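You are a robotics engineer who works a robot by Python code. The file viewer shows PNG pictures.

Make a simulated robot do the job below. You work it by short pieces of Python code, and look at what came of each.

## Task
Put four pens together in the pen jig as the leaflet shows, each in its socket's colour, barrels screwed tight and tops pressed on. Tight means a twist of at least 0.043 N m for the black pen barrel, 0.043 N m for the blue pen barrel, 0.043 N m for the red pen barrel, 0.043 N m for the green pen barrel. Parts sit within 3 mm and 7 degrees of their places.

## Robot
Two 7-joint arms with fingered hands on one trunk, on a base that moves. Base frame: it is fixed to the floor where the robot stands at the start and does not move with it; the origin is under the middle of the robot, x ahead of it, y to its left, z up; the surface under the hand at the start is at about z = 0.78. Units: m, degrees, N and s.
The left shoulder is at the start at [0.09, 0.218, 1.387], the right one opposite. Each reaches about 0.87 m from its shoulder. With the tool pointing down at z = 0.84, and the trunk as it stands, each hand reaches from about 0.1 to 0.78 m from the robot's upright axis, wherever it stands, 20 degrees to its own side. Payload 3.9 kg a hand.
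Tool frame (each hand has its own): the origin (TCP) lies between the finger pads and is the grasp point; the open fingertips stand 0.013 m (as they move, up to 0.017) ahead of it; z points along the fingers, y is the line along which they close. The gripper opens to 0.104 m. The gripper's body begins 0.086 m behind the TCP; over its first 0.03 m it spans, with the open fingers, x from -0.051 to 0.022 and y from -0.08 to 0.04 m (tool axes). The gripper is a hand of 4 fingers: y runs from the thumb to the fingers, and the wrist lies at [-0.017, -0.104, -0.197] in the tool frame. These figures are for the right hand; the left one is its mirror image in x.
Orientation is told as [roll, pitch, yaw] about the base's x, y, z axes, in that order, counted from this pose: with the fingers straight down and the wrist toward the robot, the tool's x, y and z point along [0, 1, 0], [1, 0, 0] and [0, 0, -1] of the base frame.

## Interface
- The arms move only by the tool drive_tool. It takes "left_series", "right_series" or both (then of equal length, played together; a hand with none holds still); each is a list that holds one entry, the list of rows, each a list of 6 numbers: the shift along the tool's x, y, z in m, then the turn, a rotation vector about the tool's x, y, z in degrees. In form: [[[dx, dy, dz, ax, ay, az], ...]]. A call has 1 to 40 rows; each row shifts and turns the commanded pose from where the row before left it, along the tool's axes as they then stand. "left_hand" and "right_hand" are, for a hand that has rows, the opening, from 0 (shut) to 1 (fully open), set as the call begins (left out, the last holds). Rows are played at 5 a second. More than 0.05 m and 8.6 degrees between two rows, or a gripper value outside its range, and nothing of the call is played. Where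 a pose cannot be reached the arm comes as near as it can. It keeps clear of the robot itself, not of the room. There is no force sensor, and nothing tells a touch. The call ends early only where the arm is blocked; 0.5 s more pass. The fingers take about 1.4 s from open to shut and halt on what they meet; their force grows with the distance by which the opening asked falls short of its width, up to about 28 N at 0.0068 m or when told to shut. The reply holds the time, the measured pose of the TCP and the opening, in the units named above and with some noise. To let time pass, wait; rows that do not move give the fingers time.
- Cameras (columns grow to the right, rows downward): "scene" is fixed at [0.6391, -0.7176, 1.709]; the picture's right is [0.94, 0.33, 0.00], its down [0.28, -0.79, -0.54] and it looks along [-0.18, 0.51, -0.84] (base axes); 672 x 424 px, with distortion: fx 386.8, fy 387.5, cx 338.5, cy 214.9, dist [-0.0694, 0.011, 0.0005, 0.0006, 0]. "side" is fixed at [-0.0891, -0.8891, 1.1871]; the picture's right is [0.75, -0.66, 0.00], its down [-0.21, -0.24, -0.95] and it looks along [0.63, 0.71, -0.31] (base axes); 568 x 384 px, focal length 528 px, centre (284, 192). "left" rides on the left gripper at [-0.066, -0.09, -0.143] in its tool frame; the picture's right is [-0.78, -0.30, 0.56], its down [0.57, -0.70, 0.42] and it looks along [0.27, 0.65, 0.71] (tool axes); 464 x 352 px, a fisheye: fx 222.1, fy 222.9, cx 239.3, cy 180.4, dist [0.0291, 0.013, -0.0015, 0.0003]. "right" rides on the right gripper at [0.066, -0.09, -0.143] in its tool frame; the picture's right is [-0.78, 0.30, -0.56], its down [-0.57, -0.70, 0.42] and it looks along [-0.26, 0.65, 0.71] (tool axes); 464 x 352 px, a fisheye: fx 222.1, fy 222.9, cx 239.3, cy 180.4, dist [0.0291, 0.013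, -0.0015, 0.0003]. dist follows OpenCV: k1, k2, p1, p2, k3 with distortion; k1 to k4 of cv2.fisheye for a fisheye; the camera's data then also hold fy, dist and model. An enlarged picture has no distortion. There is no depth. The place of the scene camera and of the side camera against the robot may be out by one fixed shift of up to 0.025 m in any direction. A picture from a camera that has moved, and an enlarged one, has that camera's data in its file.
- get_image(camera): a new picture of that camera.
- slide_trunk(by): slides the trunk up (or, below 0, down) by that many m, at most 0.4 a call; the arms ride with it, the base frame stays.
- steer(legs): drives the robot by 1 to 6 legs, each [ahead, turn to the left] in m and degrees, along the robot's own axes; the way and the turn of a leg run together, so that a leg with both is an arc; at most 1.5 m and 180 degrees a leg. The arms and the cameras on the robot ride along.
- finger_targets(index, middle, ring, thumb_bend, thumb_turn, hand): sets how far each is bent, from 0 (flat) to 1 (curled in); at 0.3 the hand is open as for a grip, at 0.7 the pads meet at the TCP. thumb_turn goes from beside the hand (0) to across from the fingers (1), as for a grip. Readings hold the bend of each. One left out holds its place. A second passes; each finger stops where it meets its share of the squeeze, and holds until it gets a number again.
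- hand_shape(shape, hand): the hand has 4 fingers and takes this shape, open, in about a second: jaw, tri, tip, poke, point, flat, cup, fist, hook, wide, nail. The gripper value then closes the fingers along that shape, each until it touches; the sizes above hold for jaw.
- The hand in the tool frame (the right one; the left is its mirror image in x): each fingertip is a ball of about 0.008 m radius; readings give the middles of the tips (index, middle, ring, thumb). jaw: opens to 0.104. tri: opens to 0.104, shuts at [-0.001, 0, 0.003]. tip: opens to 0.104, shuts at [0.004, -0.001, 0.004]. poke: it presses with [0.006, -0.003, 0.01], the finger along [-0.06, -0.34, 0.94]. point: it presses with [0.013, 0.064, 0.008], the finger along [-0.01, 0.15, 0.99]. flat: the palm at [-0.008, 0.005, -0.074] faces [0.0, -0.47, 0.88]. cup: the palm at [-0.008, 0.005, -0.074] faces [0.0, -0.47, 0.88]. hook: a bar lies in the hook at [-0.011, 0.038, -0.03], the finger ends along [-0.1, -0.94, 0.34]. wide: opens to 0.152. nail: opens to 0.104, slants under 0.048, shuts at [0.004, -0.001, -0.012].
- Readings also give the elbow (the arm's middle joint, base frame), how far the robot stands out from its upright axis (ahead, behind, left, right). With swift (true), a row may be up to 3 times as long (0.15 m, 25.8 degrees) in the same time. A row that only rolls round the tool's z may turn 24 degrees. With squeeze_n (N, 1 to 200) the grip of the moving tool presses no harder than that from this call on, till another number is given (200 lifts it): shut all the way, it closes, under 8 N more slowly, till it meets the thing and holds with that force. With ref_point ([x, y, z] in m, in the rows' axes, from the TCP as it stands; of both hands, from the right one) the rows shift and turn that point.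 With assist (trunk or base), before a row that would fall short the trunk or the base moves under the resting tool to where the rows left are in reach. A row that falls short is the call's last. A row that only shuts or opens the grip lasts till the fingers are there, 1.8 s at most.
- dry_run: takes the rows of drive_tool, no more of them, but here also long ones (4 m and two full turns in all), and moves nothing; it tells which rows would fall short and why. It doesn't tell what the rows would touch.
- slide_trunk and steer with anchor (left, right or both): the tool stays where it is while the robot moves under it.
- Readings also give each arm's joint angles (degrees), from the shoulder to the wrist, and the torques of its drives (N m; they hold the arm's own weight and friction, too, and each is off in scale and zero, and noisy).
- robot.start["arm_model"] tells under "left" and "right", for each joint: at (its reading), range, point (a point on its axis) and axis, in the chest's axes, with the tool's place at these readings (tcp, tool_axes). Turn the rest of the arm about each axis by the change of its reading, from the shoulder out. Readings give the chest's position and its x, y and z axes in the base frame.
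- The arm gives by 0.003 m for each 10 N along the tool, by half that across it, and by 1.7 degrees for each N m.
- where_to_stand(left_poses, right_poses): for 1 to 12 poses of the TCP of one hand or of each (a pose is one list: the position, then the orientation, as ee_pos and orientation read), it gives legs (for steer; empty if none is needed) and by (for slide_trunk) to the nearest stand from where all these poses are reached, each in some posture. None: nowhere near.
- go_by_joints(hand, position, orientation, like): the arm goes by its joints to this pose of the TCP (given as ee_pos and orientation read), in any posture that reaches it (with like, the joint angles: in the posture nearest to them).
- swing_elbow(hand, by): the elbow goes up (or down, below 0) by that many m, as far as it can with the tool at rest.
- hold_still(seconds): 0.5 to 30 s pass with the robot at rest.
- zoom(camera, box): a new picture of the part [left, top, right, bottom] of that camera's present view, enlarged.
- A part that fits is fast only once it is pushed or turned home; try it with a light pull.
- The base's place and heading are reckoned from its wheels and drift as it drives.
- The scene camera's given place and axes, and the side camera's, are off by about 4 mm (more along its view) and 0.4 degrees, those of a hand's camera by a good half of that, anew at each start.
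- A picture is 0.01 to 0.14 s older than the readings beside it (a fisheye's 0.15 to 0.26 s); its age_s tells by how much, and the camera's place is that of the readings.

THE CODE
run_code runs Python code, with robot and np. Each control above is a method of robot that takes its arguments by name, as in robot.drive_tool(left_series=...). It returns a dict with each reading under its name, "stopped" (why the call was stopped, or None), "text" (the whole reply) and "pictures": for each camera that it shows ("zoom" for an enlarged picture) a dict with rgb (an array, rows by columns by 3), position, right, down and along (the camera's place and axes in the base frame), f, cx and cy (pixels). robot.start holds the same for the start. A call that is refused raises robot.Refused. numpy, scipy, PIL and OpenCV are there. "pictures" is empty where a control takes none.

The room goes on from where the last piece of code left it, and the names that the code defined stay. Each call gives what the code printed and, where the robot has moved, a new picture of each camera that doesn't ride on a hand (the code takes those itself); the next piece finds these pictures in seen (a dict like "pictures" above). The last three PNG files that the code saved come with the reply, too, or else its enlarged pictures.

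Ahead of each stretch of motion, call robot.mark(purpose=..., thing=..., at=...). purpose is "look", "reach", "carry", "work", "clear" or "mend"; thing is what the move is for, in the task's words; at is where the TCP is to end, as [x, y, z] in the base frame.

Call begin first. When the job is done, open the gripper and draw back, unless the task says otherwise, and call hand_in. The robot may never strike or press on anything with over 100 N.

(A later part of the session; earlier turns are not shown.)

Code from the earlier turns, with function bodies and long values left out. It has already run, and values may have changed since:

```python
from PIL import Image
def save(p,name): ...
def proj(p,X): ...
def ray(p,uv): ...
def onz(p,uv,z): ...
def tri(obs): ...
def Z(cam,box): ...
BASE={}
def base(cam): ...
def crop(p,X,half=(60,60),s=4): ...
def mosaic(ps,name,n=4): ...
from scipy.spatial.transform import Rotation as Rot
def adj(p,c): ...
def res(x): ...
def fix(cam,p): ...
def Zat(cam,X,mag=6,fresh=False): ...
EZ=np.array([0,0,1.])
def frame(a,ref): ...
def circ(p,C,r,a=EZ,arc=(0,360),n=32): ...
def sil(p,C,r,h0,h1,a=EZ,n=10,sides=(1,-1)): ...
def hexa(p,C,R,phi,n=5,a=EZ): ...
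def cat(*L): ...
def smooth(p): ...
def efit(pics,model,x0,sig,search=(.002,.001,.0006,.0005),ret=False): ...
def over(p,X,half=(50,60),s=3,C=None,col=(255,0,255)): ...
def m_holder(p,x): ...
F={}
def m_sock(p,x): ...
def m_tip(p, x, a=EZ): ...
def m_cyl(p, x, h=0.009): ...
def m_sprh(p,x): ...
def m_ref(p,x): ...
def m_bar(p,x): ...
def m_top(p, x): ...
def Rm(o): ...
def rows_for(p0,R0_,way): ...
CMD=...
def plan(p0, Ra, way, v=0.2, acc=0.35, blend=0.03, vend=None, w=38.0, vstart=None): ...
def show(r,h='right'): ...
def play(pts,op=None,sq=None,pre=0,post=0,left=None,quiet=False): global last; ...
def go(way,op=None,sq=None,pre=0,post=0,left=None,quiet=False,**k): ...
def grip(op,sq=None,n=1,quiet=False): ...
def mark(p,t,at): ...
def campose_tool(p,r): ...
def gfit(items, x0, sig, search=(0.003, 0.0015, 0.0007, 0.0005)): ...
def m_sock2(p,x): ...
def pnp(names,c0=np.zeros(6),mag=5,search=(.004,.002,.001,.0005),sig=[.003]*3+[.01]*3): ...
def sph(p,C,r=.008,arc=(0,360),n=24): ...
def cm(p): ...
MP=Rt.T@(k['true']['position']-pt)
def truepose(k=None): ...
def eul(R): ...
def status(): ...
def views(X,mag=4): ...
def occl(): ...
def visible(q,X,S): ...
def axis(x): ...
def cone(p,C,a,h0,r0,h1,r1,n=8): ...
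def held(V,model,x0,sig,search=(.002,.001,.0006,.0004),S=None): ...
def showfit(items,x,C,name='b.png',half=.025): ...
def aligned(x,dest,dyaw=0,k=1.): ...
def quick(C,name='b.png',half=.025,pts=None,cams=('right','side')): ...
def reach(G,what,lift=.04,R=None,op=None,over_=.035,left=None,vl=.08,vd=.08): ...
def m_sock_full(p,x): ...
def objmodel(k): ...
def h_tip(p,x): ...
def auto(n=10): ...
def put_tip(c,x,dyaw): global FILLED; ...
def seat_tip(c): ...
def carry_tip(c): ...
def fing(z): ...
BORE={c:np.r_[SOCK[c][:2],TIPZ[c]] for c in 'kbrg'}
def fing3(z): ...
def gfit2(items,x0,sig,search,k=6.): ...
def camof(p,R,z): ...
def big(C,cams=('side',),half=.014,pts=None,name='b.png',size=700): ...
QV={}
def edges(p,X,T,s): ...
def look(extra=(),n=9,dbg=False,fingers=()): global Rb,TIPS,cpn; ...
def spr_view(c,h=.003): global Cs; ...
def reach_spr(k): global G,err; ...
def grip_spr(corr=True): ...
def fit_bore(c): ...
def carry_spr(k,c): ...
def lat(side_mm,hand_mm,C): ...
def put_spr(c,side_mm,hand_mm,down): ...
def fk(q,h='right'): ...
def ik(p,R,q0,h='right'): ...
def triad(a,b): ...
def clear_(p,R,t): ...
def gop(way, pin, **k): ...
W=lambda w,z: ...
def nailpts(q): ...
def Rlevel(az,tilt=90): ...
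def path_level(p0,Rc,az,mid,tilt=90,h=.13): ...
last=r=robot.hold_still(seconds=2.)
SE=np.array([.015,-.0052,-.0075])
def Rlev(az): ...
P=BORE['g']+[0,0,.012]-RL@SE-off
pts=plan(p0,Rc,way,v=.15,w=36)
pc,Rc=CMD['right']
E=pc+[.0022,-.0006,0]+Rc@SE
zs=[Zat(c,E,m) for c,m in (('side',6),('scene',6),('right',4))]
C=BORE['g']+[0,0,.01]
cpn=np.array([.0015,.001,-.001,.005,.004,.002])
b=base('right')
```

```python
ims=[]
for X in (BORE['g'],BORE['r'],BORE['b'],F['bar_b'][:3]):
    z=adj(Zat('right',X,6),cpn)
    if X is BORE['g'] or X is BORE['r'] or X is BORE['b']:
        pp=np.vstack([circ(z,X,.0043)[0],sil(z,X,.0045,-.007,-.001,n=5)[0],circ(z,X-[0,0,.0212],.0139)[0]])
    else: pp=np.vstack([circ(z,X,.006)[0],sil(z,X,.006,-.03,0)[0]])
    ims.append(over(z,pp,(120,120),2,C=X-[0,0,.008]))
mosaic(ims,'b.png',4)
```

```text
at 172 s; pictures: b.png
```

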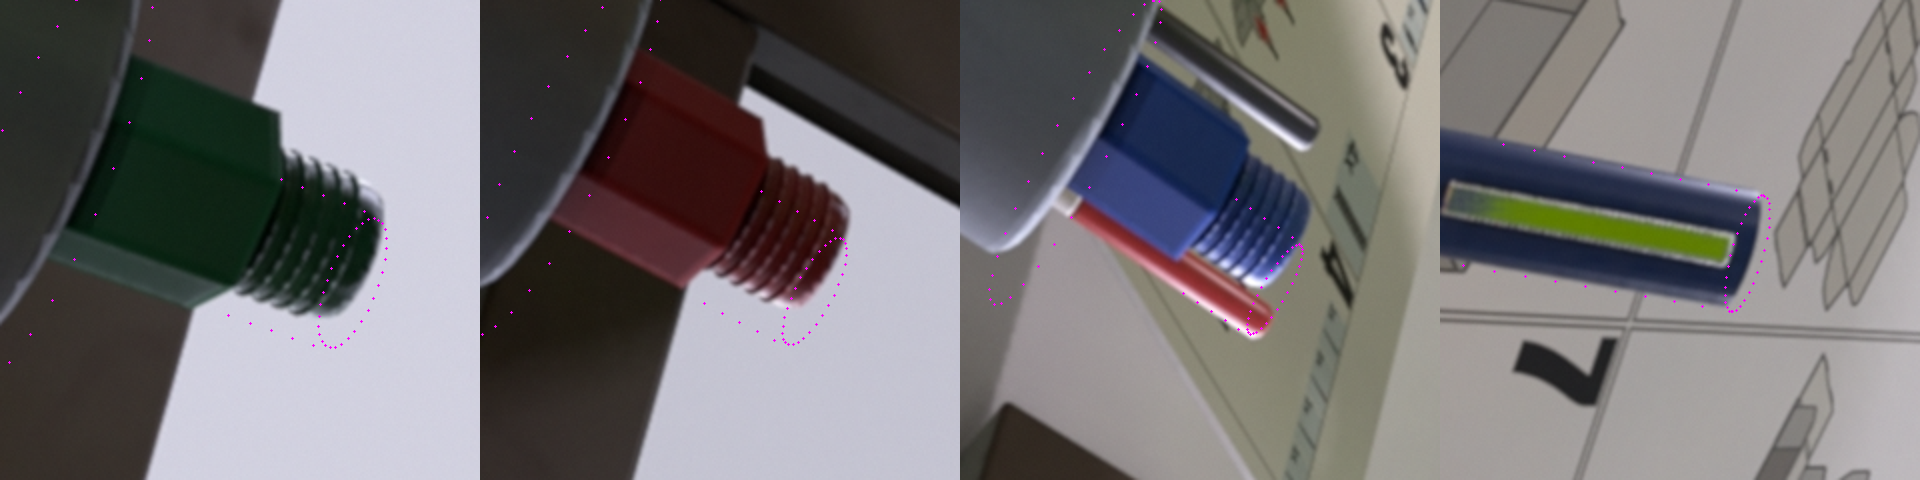

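```python
items=[]
def thr(p,X): return cat(sil(p,X,.0044,-.007,-.0015,n=8),circ(p,X-[0,0,.0003],.0041,arc=(-60,60),n=10),circ(p,X-[0,0,.0212],.0137,arc=(-70,70),n=16))
def bar2(p,X): return cat(sil(p,X,.006,-.04,-.002,n=12),circ(p,X,.0058,arc=(-70,70),n=10))
for X,f in [(BORE[c],thr) for c in 'grb']+[(F['bar_'+c][:3],bar2) for c in 'bg']:
    z=Zat('right',X-[0,0,.008],6);XT=f(adj(z,cpn),X)
    items.append((z,lambda p,x,XT=XT:(adj(p,x),)+XT))
x,q=gfit2(items,cpn,[.002]*3+[.005]*3,(.004,.003,.002,.001,.0005));print(x,q)
cpn=x.copy()
mosaic([over(*fn(p,x)[:2],(120,120),1) for p,fn in items],'a.png',5)
big(C,cams=('scene','right'),half=.016,size=900,pts=lambda q:np.vstack([circ(q,BORE['g'],.0035)[0],BORE['g']+np.outer(np.arange(0,.032,.002),EZ)]))
```

```text
[ 0.0051  0.0004  0.001   0.0032  0.003  -0.    ] 0.07934687371319646
[(936, 936, 3), (1016, 1016, 3)]
at 172 s; pictures: a.png
```

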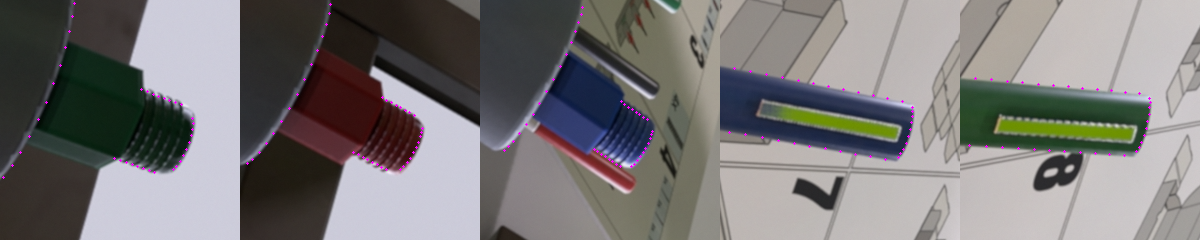

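View b.png

```text
The path b.png is not an absolute path, it should start with `/`. Maybe you meant /b.png?
```

```python
import os;print(os.getcwd())
C=BORE['g']+[0,0,.012]
big(C,cams=('scene','right'),half=.016,size=800,pts=lambda q:np.vstack([circ(q,BORE['g'],.0035)[0],BORE['g']+np.outer(np.arange(0,.032,.002),EZ)]))
```

```text
/workdir/runs/start0
[(780, 780, 3), (762, 762, 3)]
at 172 s; pictures: b.png
```

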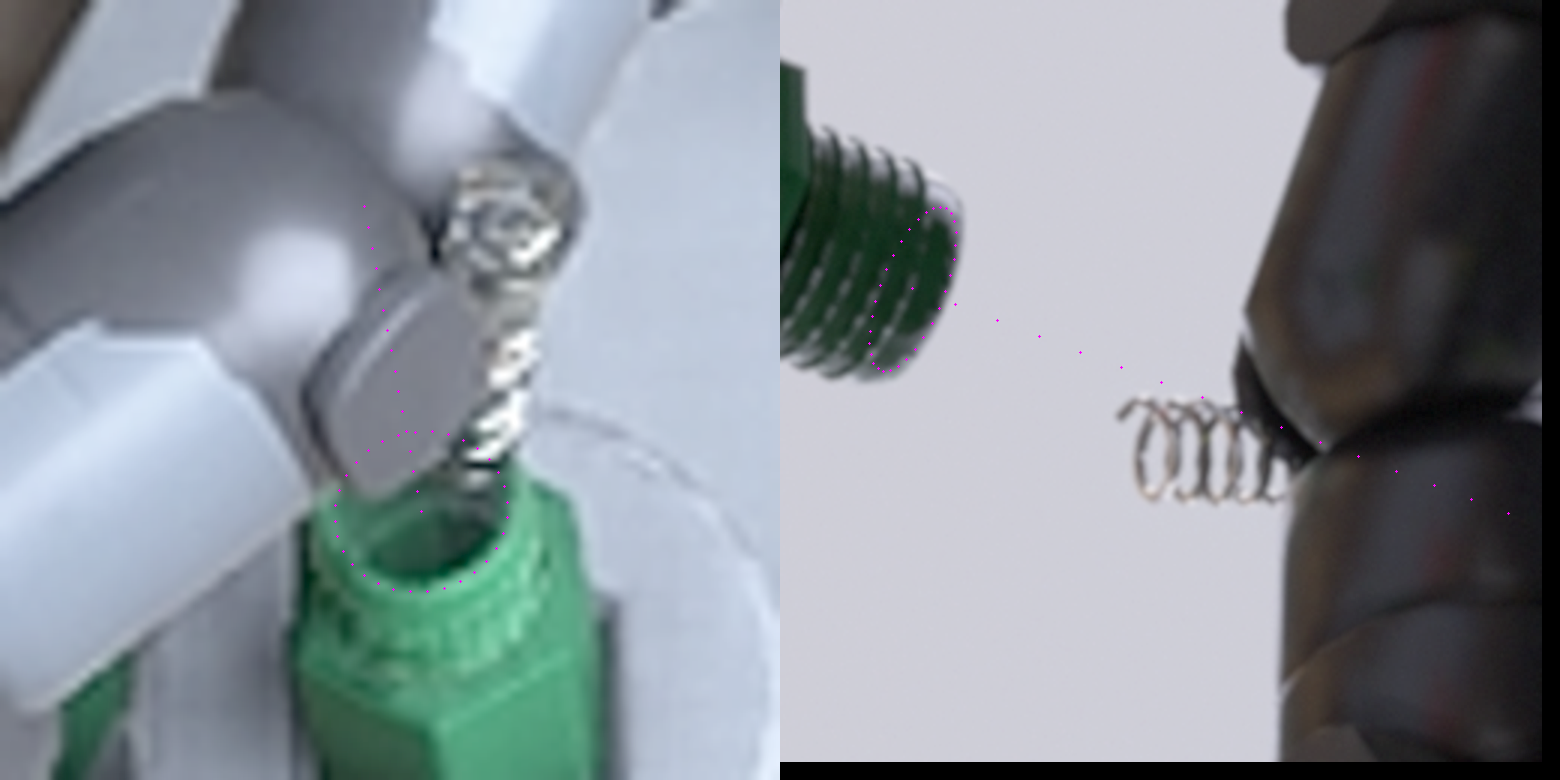

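```python
qs,qr=QV['scene'],QV['right']
Eb,e=tri([(qs,(470,445)),(qr,(368,450))]);print(Eb-BORE['g'],e)
n=np.cross(ray(qr,(368,450)),ray(qr,(500,452)));n/=np.linalg.norm(n)
def onpl(p,uv):
    d=ray(p,uv);return p['position']+d*((qr['position']-p['position'])@n)/(d@n)
Et=onpl(qs,(503,222));Eb2=onpl(qs,(470,445));print(Et-BORE['g'],Eb2-BORE['g'],n,ray(qs,(503,222)))
a=Et-Eb;print(np.linalg.norm(a),a/np.linalg.norm(a))
tr=adj(BASE['right'],cpn);p,R=truepose(dict(true=tr));print(p,p-CMD['right'][0],eul(R),eul(CMD['right'][1]))
print('tool', R.T@(Eb-p), R.T@(Et-p), R.T@(a/np.linalg.norm(a)))
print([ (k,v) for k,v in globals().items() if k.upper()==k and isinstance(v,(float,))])
```

```text
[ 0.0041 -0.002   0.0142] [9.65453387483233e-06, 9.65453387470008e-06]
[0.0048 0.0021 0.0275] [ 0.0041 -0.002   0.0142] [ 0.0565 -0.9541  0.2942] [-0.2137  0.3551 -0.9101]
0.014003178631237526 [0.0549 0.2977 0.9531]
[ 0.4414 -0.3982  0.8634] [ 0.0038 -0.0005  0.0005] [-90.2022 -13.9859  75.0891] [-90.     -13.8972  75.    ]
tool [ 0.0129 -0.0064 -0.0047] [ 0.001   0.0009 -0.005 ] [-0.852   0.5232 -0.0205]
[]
at 172 s; pictures: none, as the robot has not moved
```

```python
print({k:np.round(v,4).tolist() for k,v in F.items() if k[:2] in('sp',)})
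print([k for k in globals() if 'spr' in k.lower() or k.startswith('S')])
def cyl(q,B,a,L,r=.00225): return np.vstack([circ(q,B,r,a,n=16)[0],circ(q,B+a*L,r,a,n=16)[0],sil(q,B,r,0,L,a)[0]])
au=a/np.linalg.norm(a)
big(C,cams=('scene','right'),half=.016,size=800,pts=lambda q:cyl(q,Eb,au,.014))
```

```text
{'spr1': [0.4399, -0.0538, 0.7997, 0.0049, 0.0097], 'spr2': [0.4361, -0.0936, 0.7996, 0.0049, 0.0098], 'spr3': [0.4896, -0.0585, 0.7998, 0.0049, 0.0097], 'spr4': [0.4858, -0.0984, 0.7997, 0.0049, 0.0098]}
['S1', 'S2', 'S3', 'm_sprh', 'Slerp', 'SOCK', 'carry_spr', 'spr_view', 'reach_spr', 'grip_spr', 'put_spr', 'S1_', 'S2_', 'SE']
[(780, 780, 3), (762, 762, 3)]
at 172 s; pictures: b.png
```

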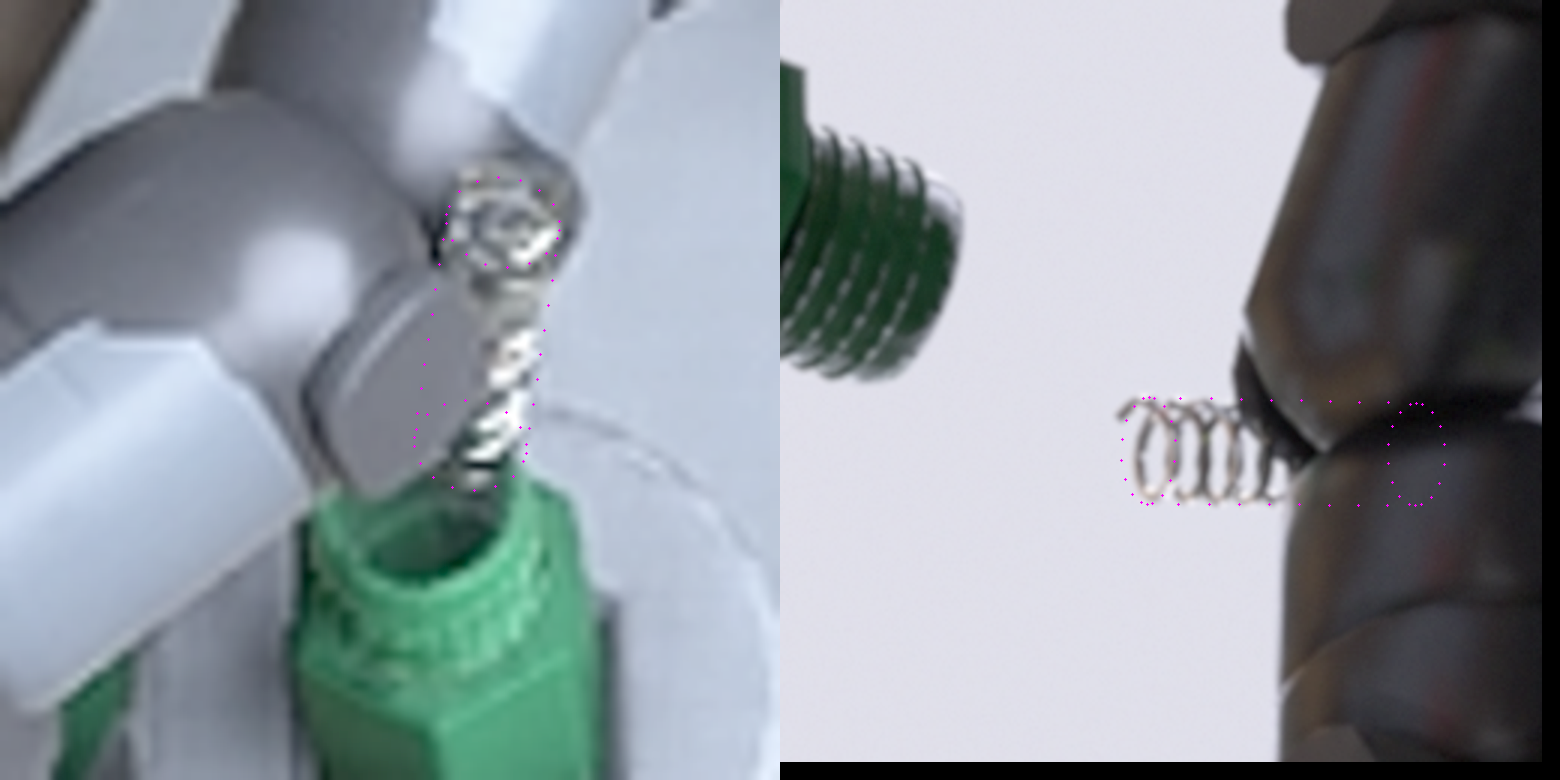

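```python
Rc=Rot.from_rotvec(np.radians([12,-3,0])).as_matrix()
dest=BORE['g']+[0,-.0002,.003]
pn=dest+Rc@(p-Eb);tg=CMD['right'][0]+pn-p;Rn=Rc@CMD['right'][1]
print(tg,pn+Rn@MP)
w=plan(*CMD['right'],[(tg+[0,0,.004],Rn,.03),(tg,Rn,.015)],blend=.003,w=15)
d=robot.dry_run(right_series=[rows_for(*CMD['right'],w)]);print(d['text'][:300])
mark('carry','spring for the green pen',tg-[0,0,.006])
play(w)
def recam():
    global cpn
    base('right');items=[]
    for X,f in [(BORE[c],thr) for c in 'grb']+[(F['bar_'+c][:3],bar2) for c in 'bg']:
        z=Zat('right',X-[0,0,.008],6);XT=f(adj(z,cpn),X)
        items.append((z,lambda p,x,XT=XT:(adj(p,x),)+XT))
    cpn,q=gfit2(items,cpn,[.002]*3+[.005]*3,(.004,.003,.002,.001,.0005));print(cpn,q)
recam()
C=BORE['g']+[0,0,.006]
big(C,cams=('scene','right'),half=.016,size=800,pts=lambda q:np.vstack([circ(q,BORE['g'],.0035)[0],BORE['g']+np.outer(np.arange(0,.022,.001),EZ)]))
```

```text
[ 0.4328 -0.3989  0.852 ] [ 0.2872 -0.4129  0.7536]
every row is in reach
right fingertips at the last pose, as now bent (base frame): [[0.423, -0.392, 0.845], [0.379, -0.393, 0.859], [0.369, -0.401, 0.875], [0.419, -0.403, 0.847]]
t 174.1 stop None pos [0.4312, -0.3994, 0.8511] cmd [ 0.4328 -0.3989  0.852 ] ori [-89.9, -26.3, 74.7] w 0.0001 tips [[0.0069, 0.0014, -0.0132], [-0.0106, -0.0028, -0.0551], [-0.031, -0.0057, -0.0629], [0.0003, -0.0078, -0.0129]]
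[ 0.0054  0.0004  0.0012  0.0032  0.0033 -0.001 ] 0.037574753909815746
[(780, 780, 3), (732, 732, 3)]
at 174 s; pictures: scene, side, b.png
```

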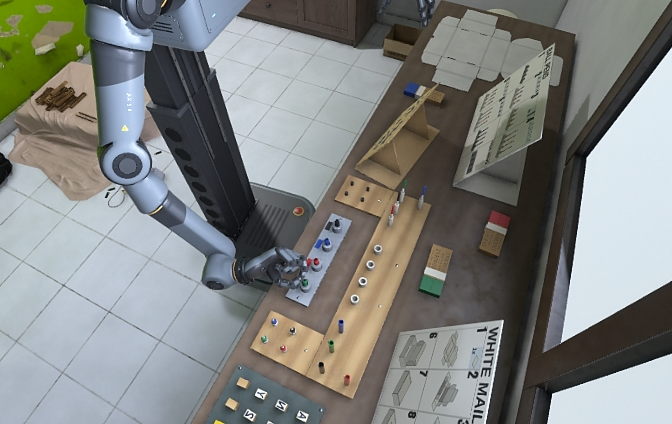

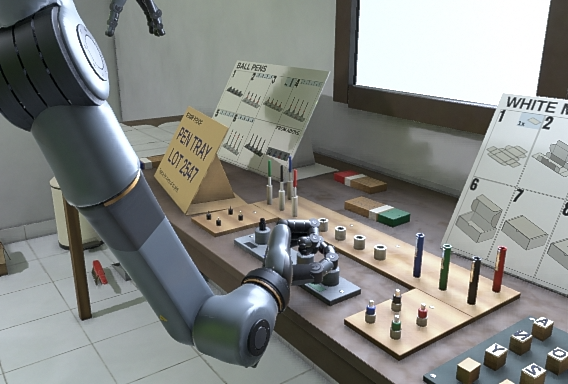

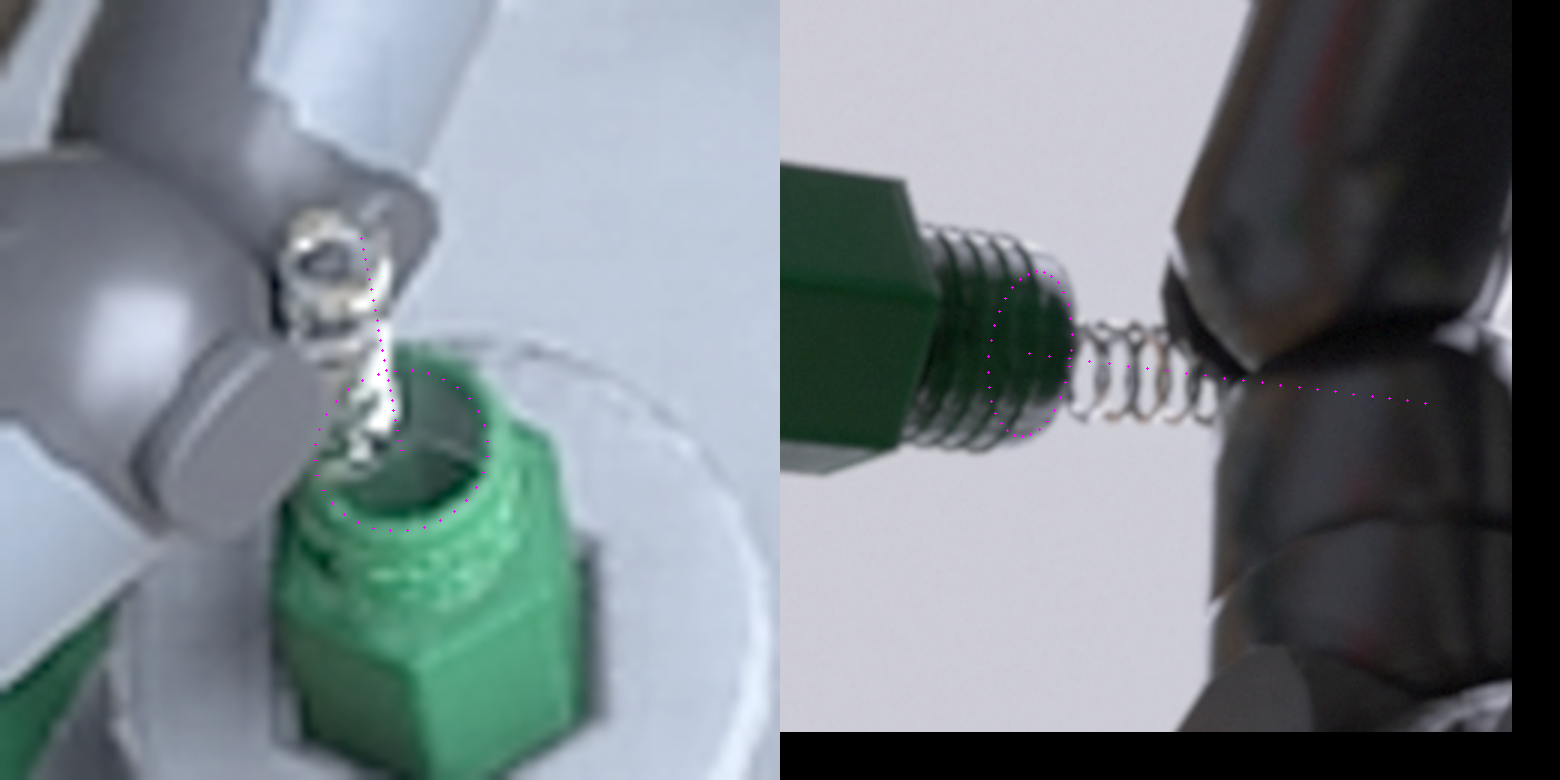

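```python
qs,qr=QV['scene'],QV['right']
E2,e=tri([(qs,(345,428)),(qr,(298,370))]);print(E2-BORE['g'],e)
tr=adj(BASE['right'],cpn);p2,R2=truepose(dict(true=tr));print(p2-CMD['right'][0],p2+R2@R.T@(Eb-p)-BORE['g'],eul(R2),eul(CMD['right'][1]))
print(last['right_joint torques'],last['right_joint angles'],last['right_elbow'],fk(last['right_joint angles'])[2])
Image.fromarray(BASE['right']['rgb']).resize((928,704)).save('a.png')
Image.fromarray(Zat('side',pn+Rn@MP,3)['rgb']).save('b.png')
```

```text
[-0.0021 -0.0005  0.0013] [0.00016444750288000908, 0.00016444750288003253]
[ 0.0031 -0.0008 -0.0005] [-0.0006 -0.0005  0.0021] [-90.2377 -26.4863  74.8093] [-89.7698 -26.2646  74.9205]
[3.03, 7.57, 3.53, 1.48, -0.31, 1.02, 0.07] [-5.5, 38.2, -48.4, 51.8, 39.2, 79.2, -63.7] [0.0595, -0.385, 1.1286] [[ 0.0698 -0.1525  1.3701]
 [ 0.0678 -0.222   1.3702]
 [ 0.0601 -0.2755  1.3024]
 [ 0.0609 -0.3834  1.1286]
 [ 0.0956 -0.4012  1.0224]
 [ 0.217  -0.4445  0.8203]
 [ 0.2672 -0.4273  0.8349]]
at 174 s; pictures: a.png, b.png
```

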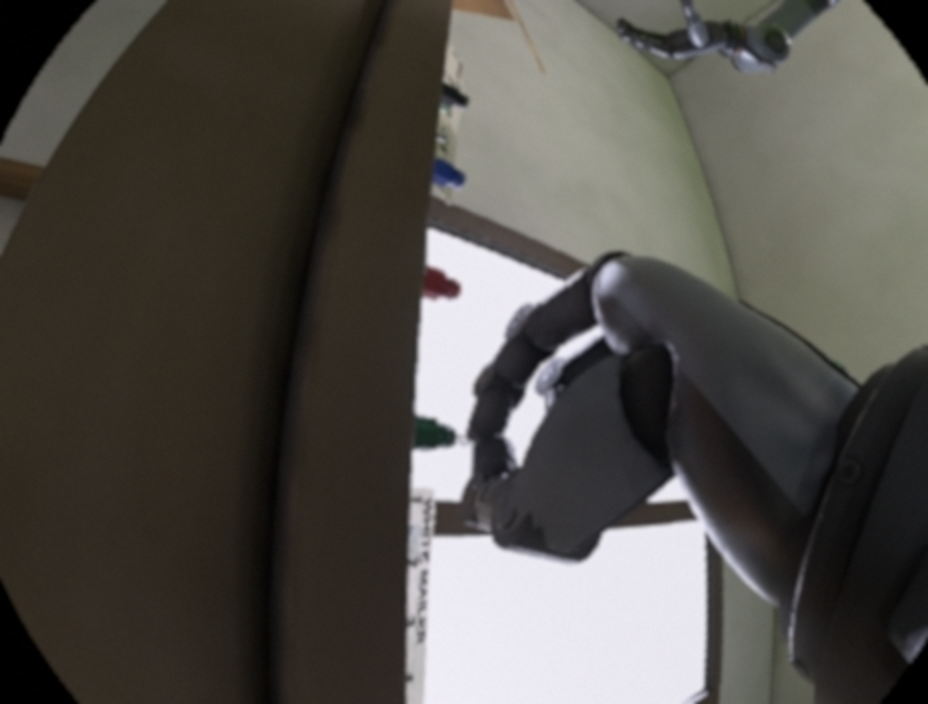

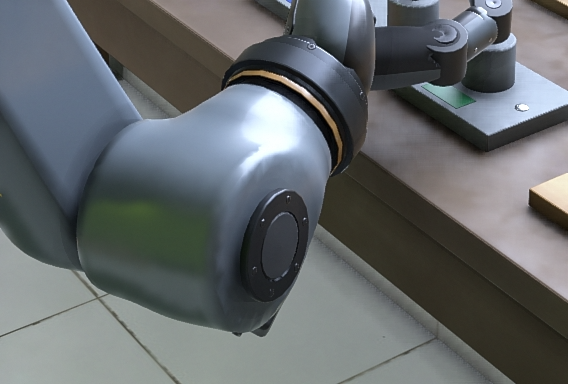

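```python
p0,Rc=CMD['right']
go([(p0+[.0020,.0005,0],Rc,.008)])
recam()
big(C,cams=('scene','right'),half=.012,size=700,pts=lambda q:np.vstack([circ(q,BORE['g'],.0035)[0],circ(q,BORE['g']+[0,0,.0013],.00225)[0],BORE['g']+np.outer(np.arange(0,.022,.001),EZ)]))
```

```text
t 174.9 stop None pos [0.4353, -0.4002, 0.851] cmd [ 0.4348 -0.3984  0.852 ] ori [-89.9, -26.2, 74.8] w 0.0001 tips [[0.0066, 0.0011, -0.0137], [-0.0106, -0.0028, -0.0551], [-0.031, -0.0057, -0.0629], [0.0003, -0.0078, -0.0129]]
[ 0.0054  0.0003  0.0007  0.0033  0.0032 -0.0014] 0.010288301569423161
[(696, 696, 3), (720, 720, 3)]
at 175 s; pictures: scene, side, b.png
```

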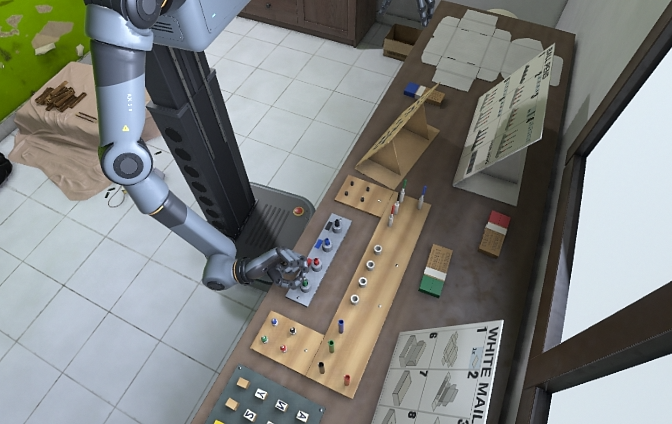

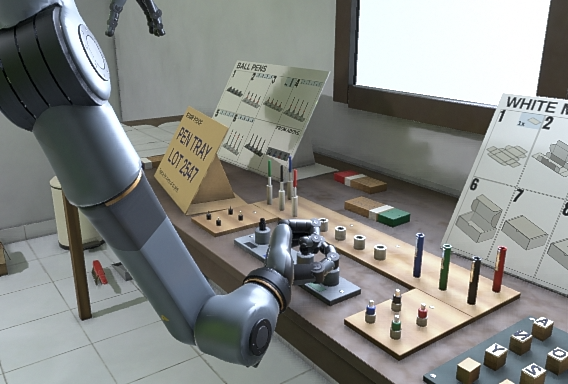

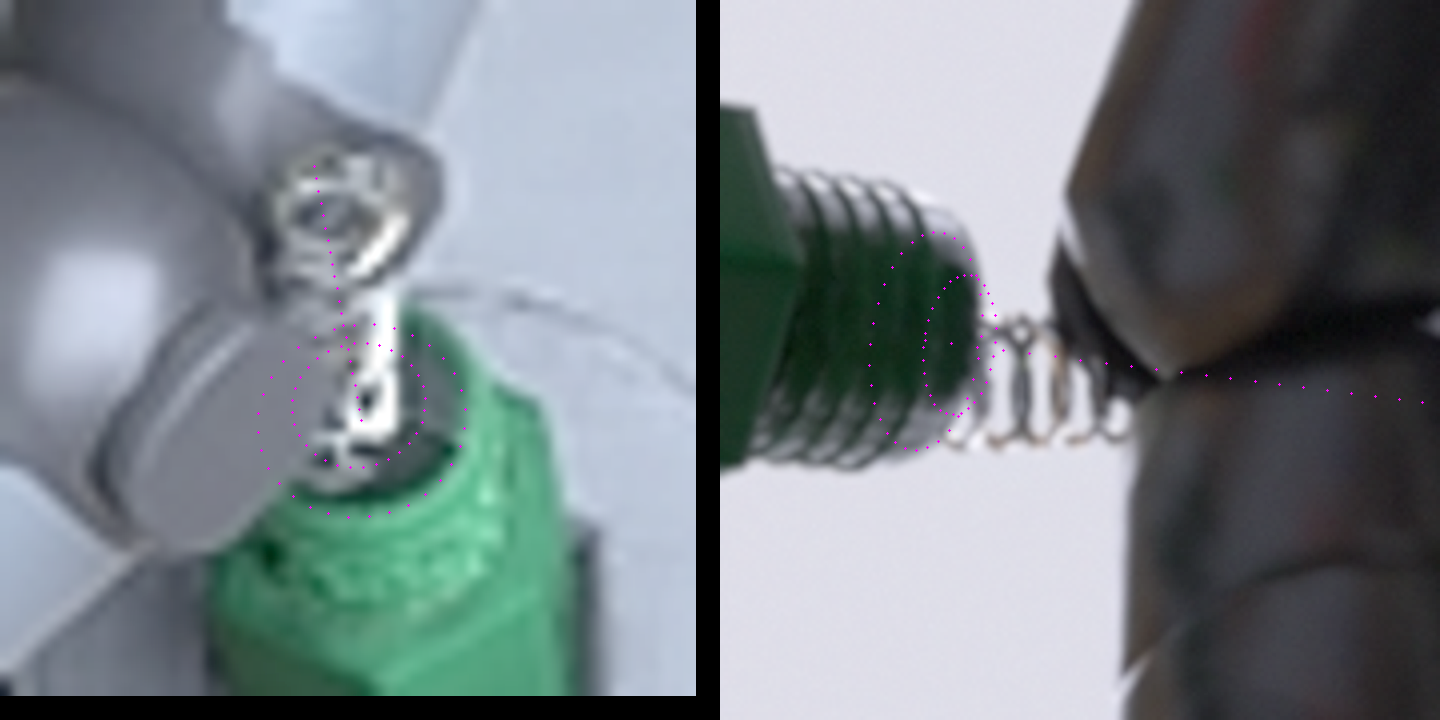

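```python
p0,Rc=CMD['right']
go([(p0+[.0003,.0012,0],Rc,.008)])
recam()
big(C,cams=('scene','right'),half=.012,size=700,pts=lambda q:np.vstack([circ(q,BORE['g'],.0035)[0],circ(q,BORE['g']+[0,0,.001],.00225)[0],BORE['g']+np.outer(np.arange(0,.022,.001),EZ)]))
```

```text
t 175.3 stop None pos [0.4358, -0.3985, 0.8505] cmd [ 0.4351 -0.3972  0.852 ] ori [-89.9, -26.2, 74.8] w 0.0001 tips [[0.0066, 0.0011, -0.0137], [-0.0106, -0.0028, -0.0551], [-0.031, -0.0057, -0.0629], [0.0003, -0.0078, -0.0129]]
[ 0.0059 -0.      0.001   0.0043  0.0031 -0.0022] 0.009336189140137218
[(696, 696, 3), (736, 736, 3)]
at 175 s; pictures: scene, side, b.png
```

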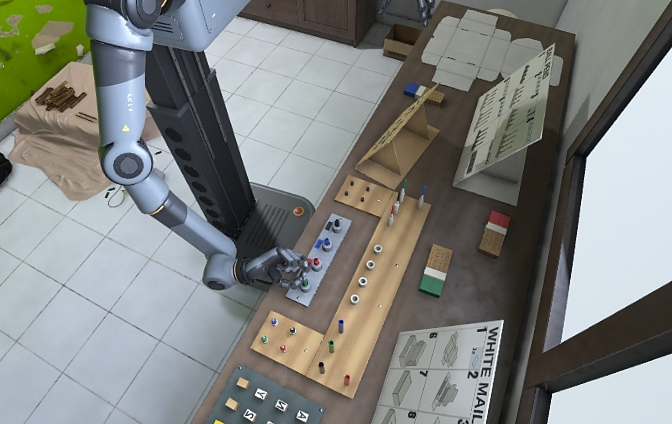

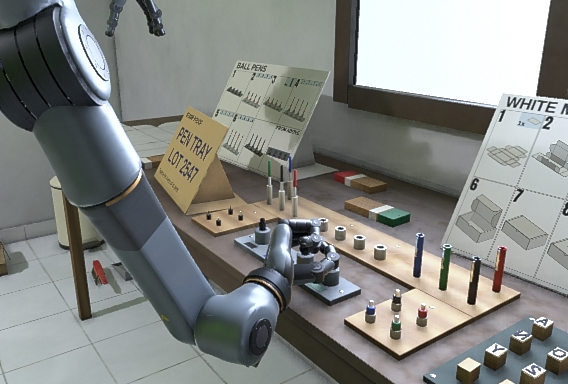

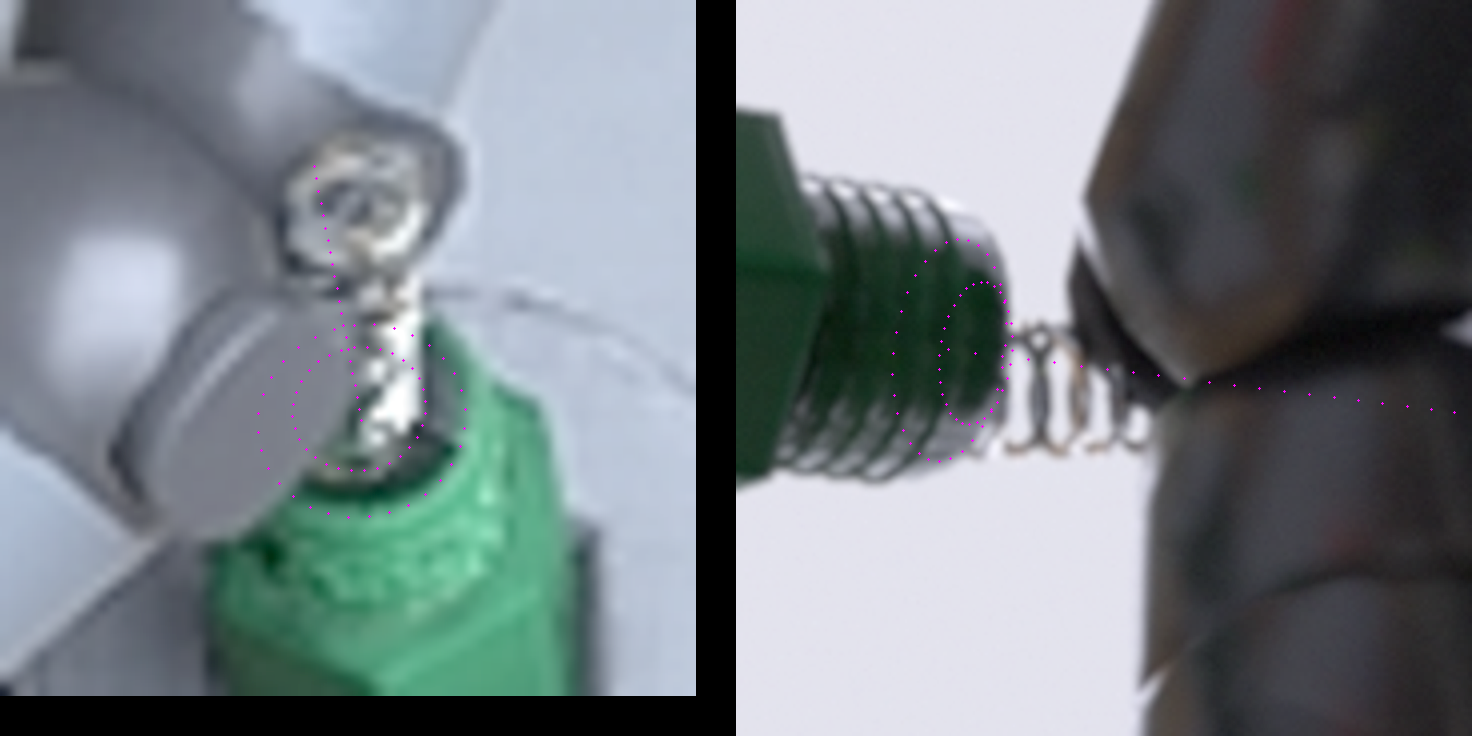

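```python
p0,Rc=CMD['right']
go([(p0+[-.0002,.0012,0],Rc,.008)])
recam()
big(C,cams=('scene','right'),half=.012,size=700,pts=lambda q:np.vstack([circ(q,BORE['g'],.0035)[0],circ(q,BORE['g']+[0,0,.001],.00225)[0],BORE['g']+np.outer(np.arange(0,.022,.001),EZ)]))
```

```text
t 175.8 stop None pos [0.4359, -0.3975, 0.8499] cmd [ 0.4349 -0.396   0.852 ] ori [-89.9, -26.2, 74.8] w 0.0001 tips [[0.0066, 0.0011, -0.0137], [-0.0106, -0.0028, -0.0551], [-0.031, -0.0057, -0.0629], [0.0003, -0.0078, -0.0129]]
[ 0.0063  0.0003  0.0004  0.0041  0.0038 -0.0028] 0.009505404792024878
[(696, 696, 3), (736, 736, 3)]
at 176 s; pictures: scene, side, b.png
```

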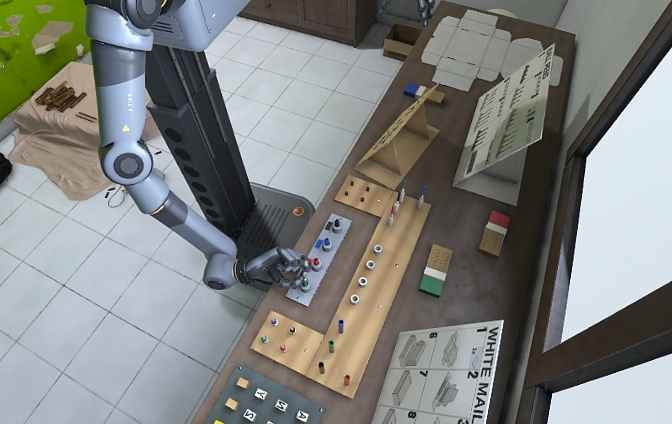

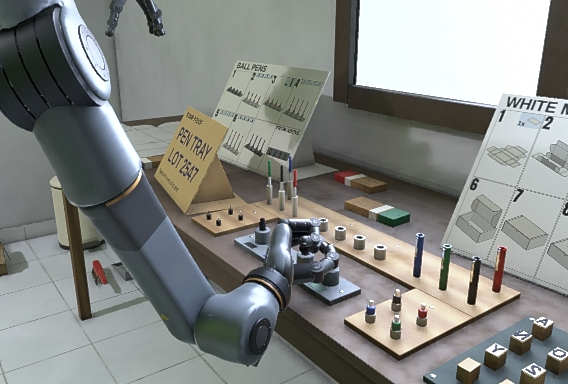

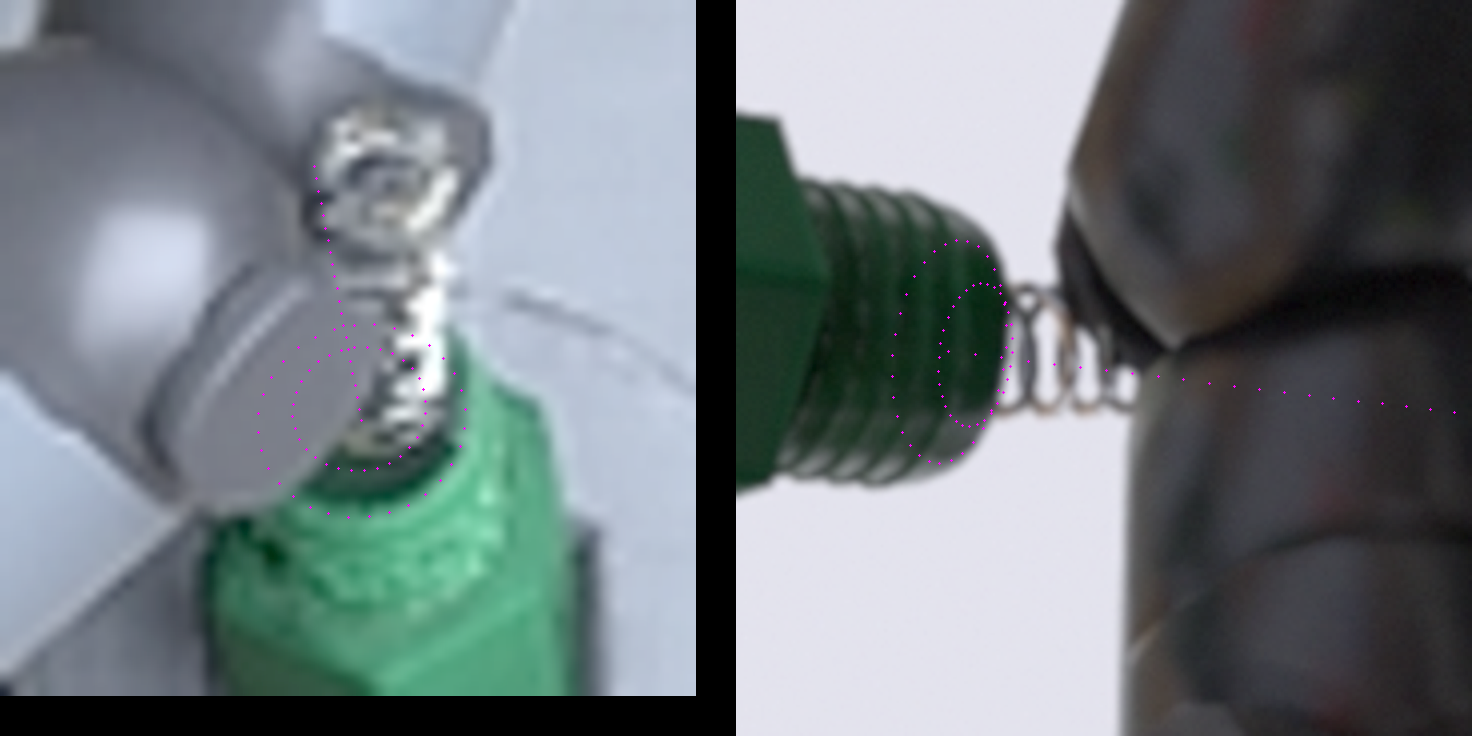

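```python
p0,Rc=CMD['right']
go([(p0+[-.0005,-.0003,-.0035],Rc,.01)])
recam()
big(C,cams=('scene','right'),half=.012,size=700,pts=lambda q:np.vstack([circ(q,BORE['g'],.0035)[0],BORE['g']+np.outer(np.arange(0,.022,.001),EZ)]))
```

```text
t 176.5 stop None pos [0.4354, -0.3979, 0.8471] cmd [ 0.4344 -0.3963  0.8485] ori [-89.9, -26.3, 74.9] w 0.0001 tips [[0.0066, 0.0011, -0.0137], [-0.0106, -0.0028, -0.0551], [-0.031, -0.0057, -0.0629], [0.0003, -0.0078, -0.0129]]
[ 0.0061 -0.0001  0.0016  0.0052  0.0025 -0.0039] 0.007913716799455895
[(696, 696, 3), (728, 728, 3)]
at 177 s; pictures: scene, side, b.png
```

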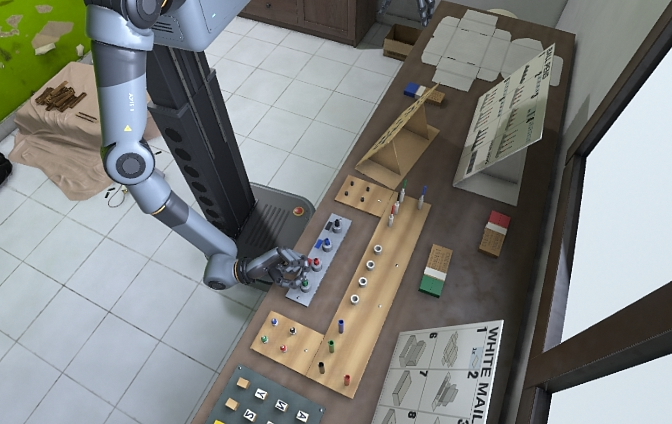

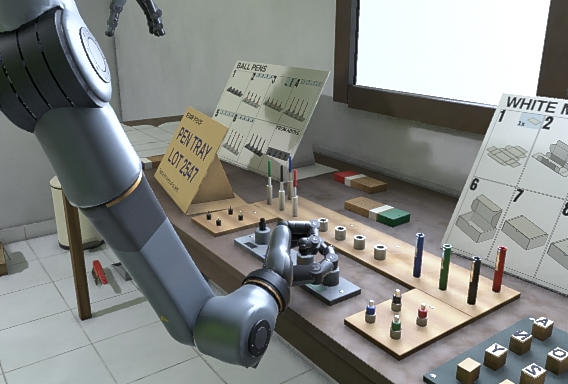

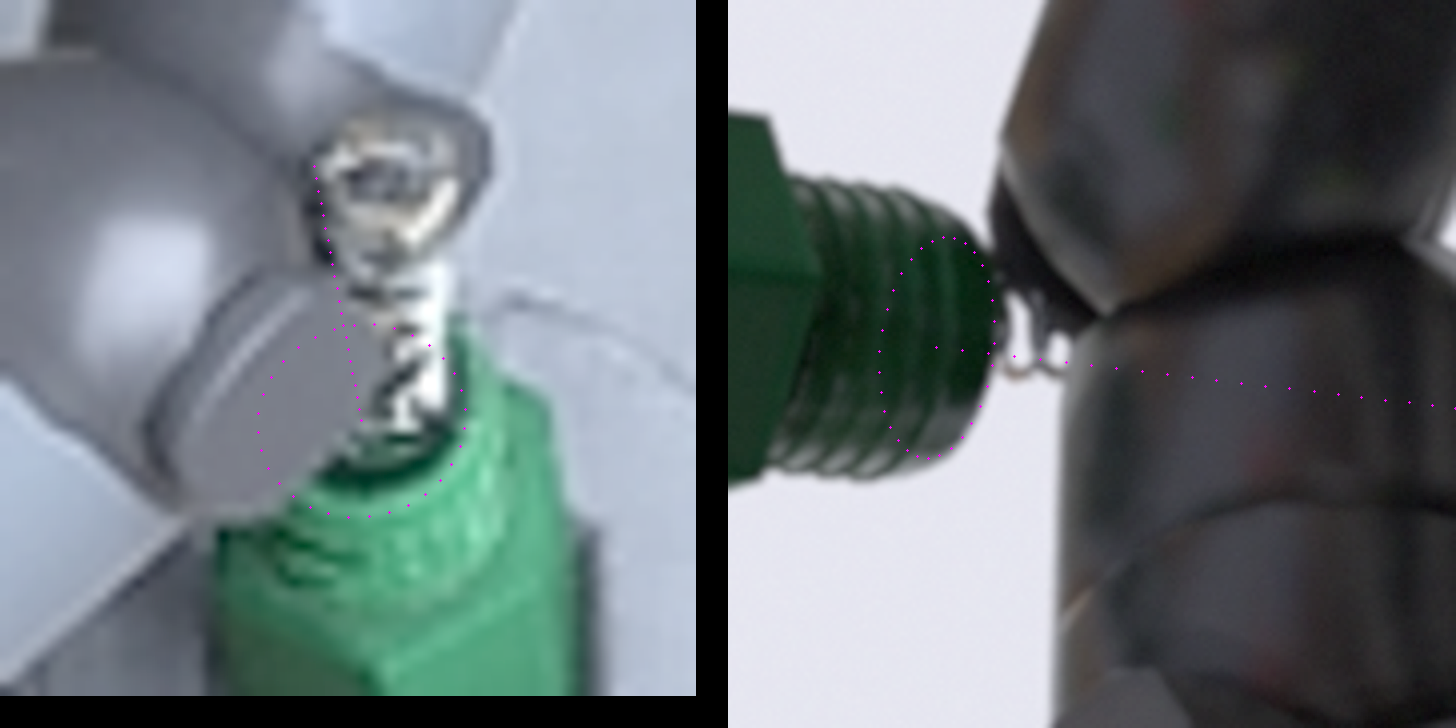

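```python
p0,Rc=CMD['right']
go([(p0+[-.0003,-.0013,-.0014],Rc,.008)],post=1)
recam()
big(C,cams=('scene','right'),half=.012,size=700,pts=lambda q:np.vstack([circ(q,BORE['g'],.0035)[0],BORE['g']+np.outer(np.arange(0,.022,.001),EZ)]))
```

```text
t 177.2 stop None pos [0.4333, -0.3994, 0.8458] cmd [ 0.4341 -0.3976  0.8471] ori [-89.8, -26.3, 74.8] w 0.0001 tips [[0.0066, 0.0011, -0.0137], [-0.0106, -0.0028, -0.0551], [-0.031, -0.0057, -0.0629], [0.0003, -0.0078, -0.0129]]
[ 0.0053  0.0022  0.0004  0.0037  0.0031 -0.0016] 0.007867790502179032
[(696, 696, 3), (720, 720, 3)]
at 177 s; pictures: scene, side, b.png
```

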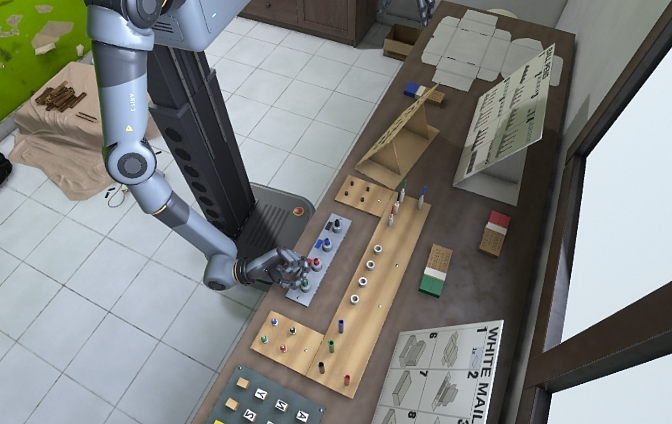

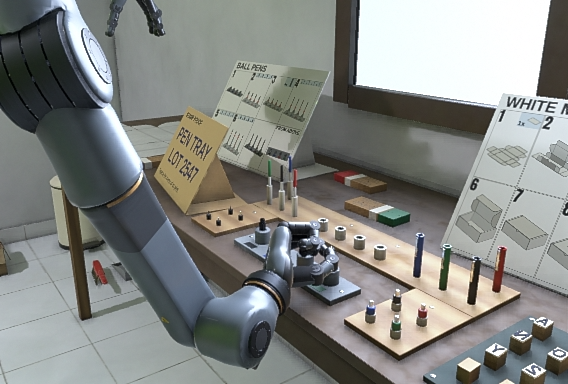

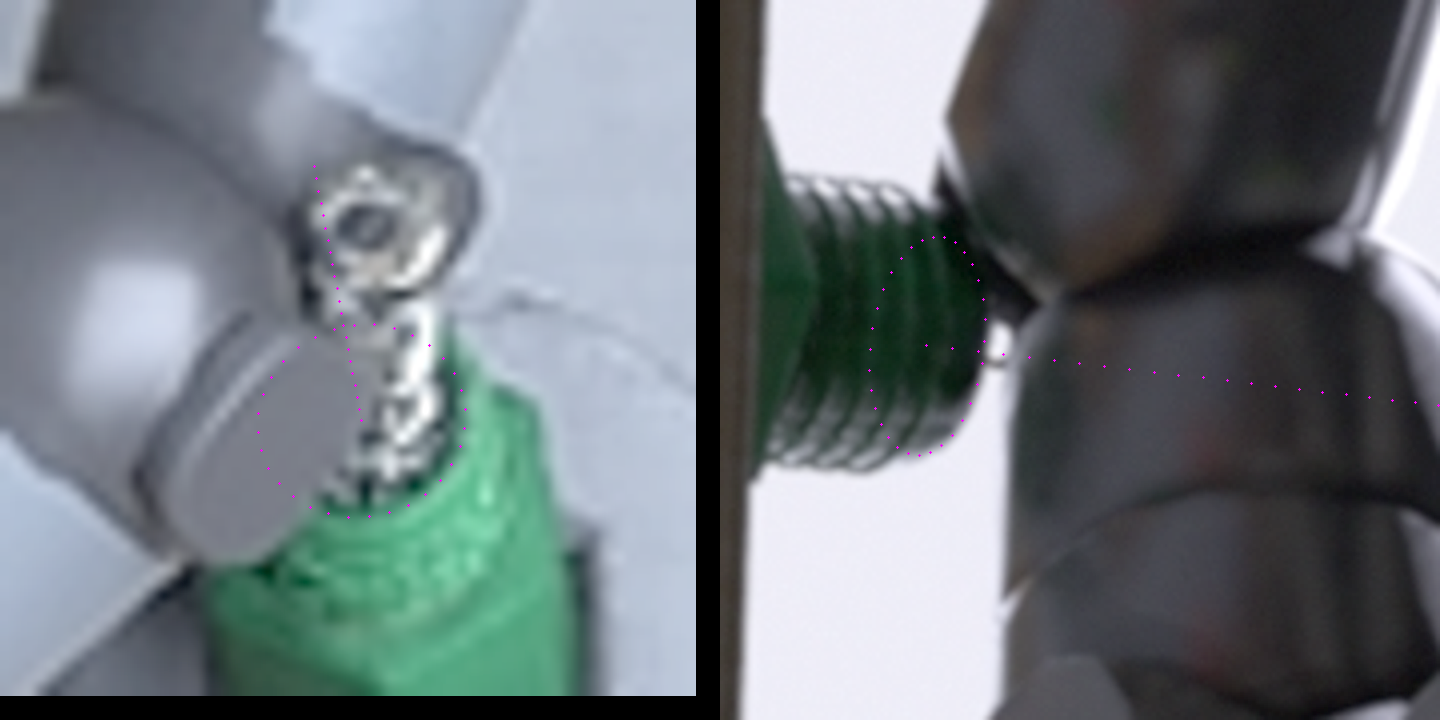

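```python
mark('clear','spring for the green pen',CMD['right'][0])
grip(.11,n=2)
base('right')
big(C,cams=('scene','right'),half=.014,size=700,pts=lambda q:np.vstack([circ(q,BORE['g'],.0035)[0]]))
```

```text
t 178.4 stop None pos [0.4334, -0.3995, 0.8459] cmd [ 0.4341 -0.3976  0.8471] ori [-89.9, -26.1, 74.8] w 0.0103 tips [[0.0086, 0.0128, -0.012], [-0.0106, -0.0039, -0.046], [-0.0298, -0.0069, -0.0543], [0.0012, -0.0137, -0.0125]]
[(680, 680, 3), (630, 630, 3)]
at 178 s; pictures: scene, side, b.png
```

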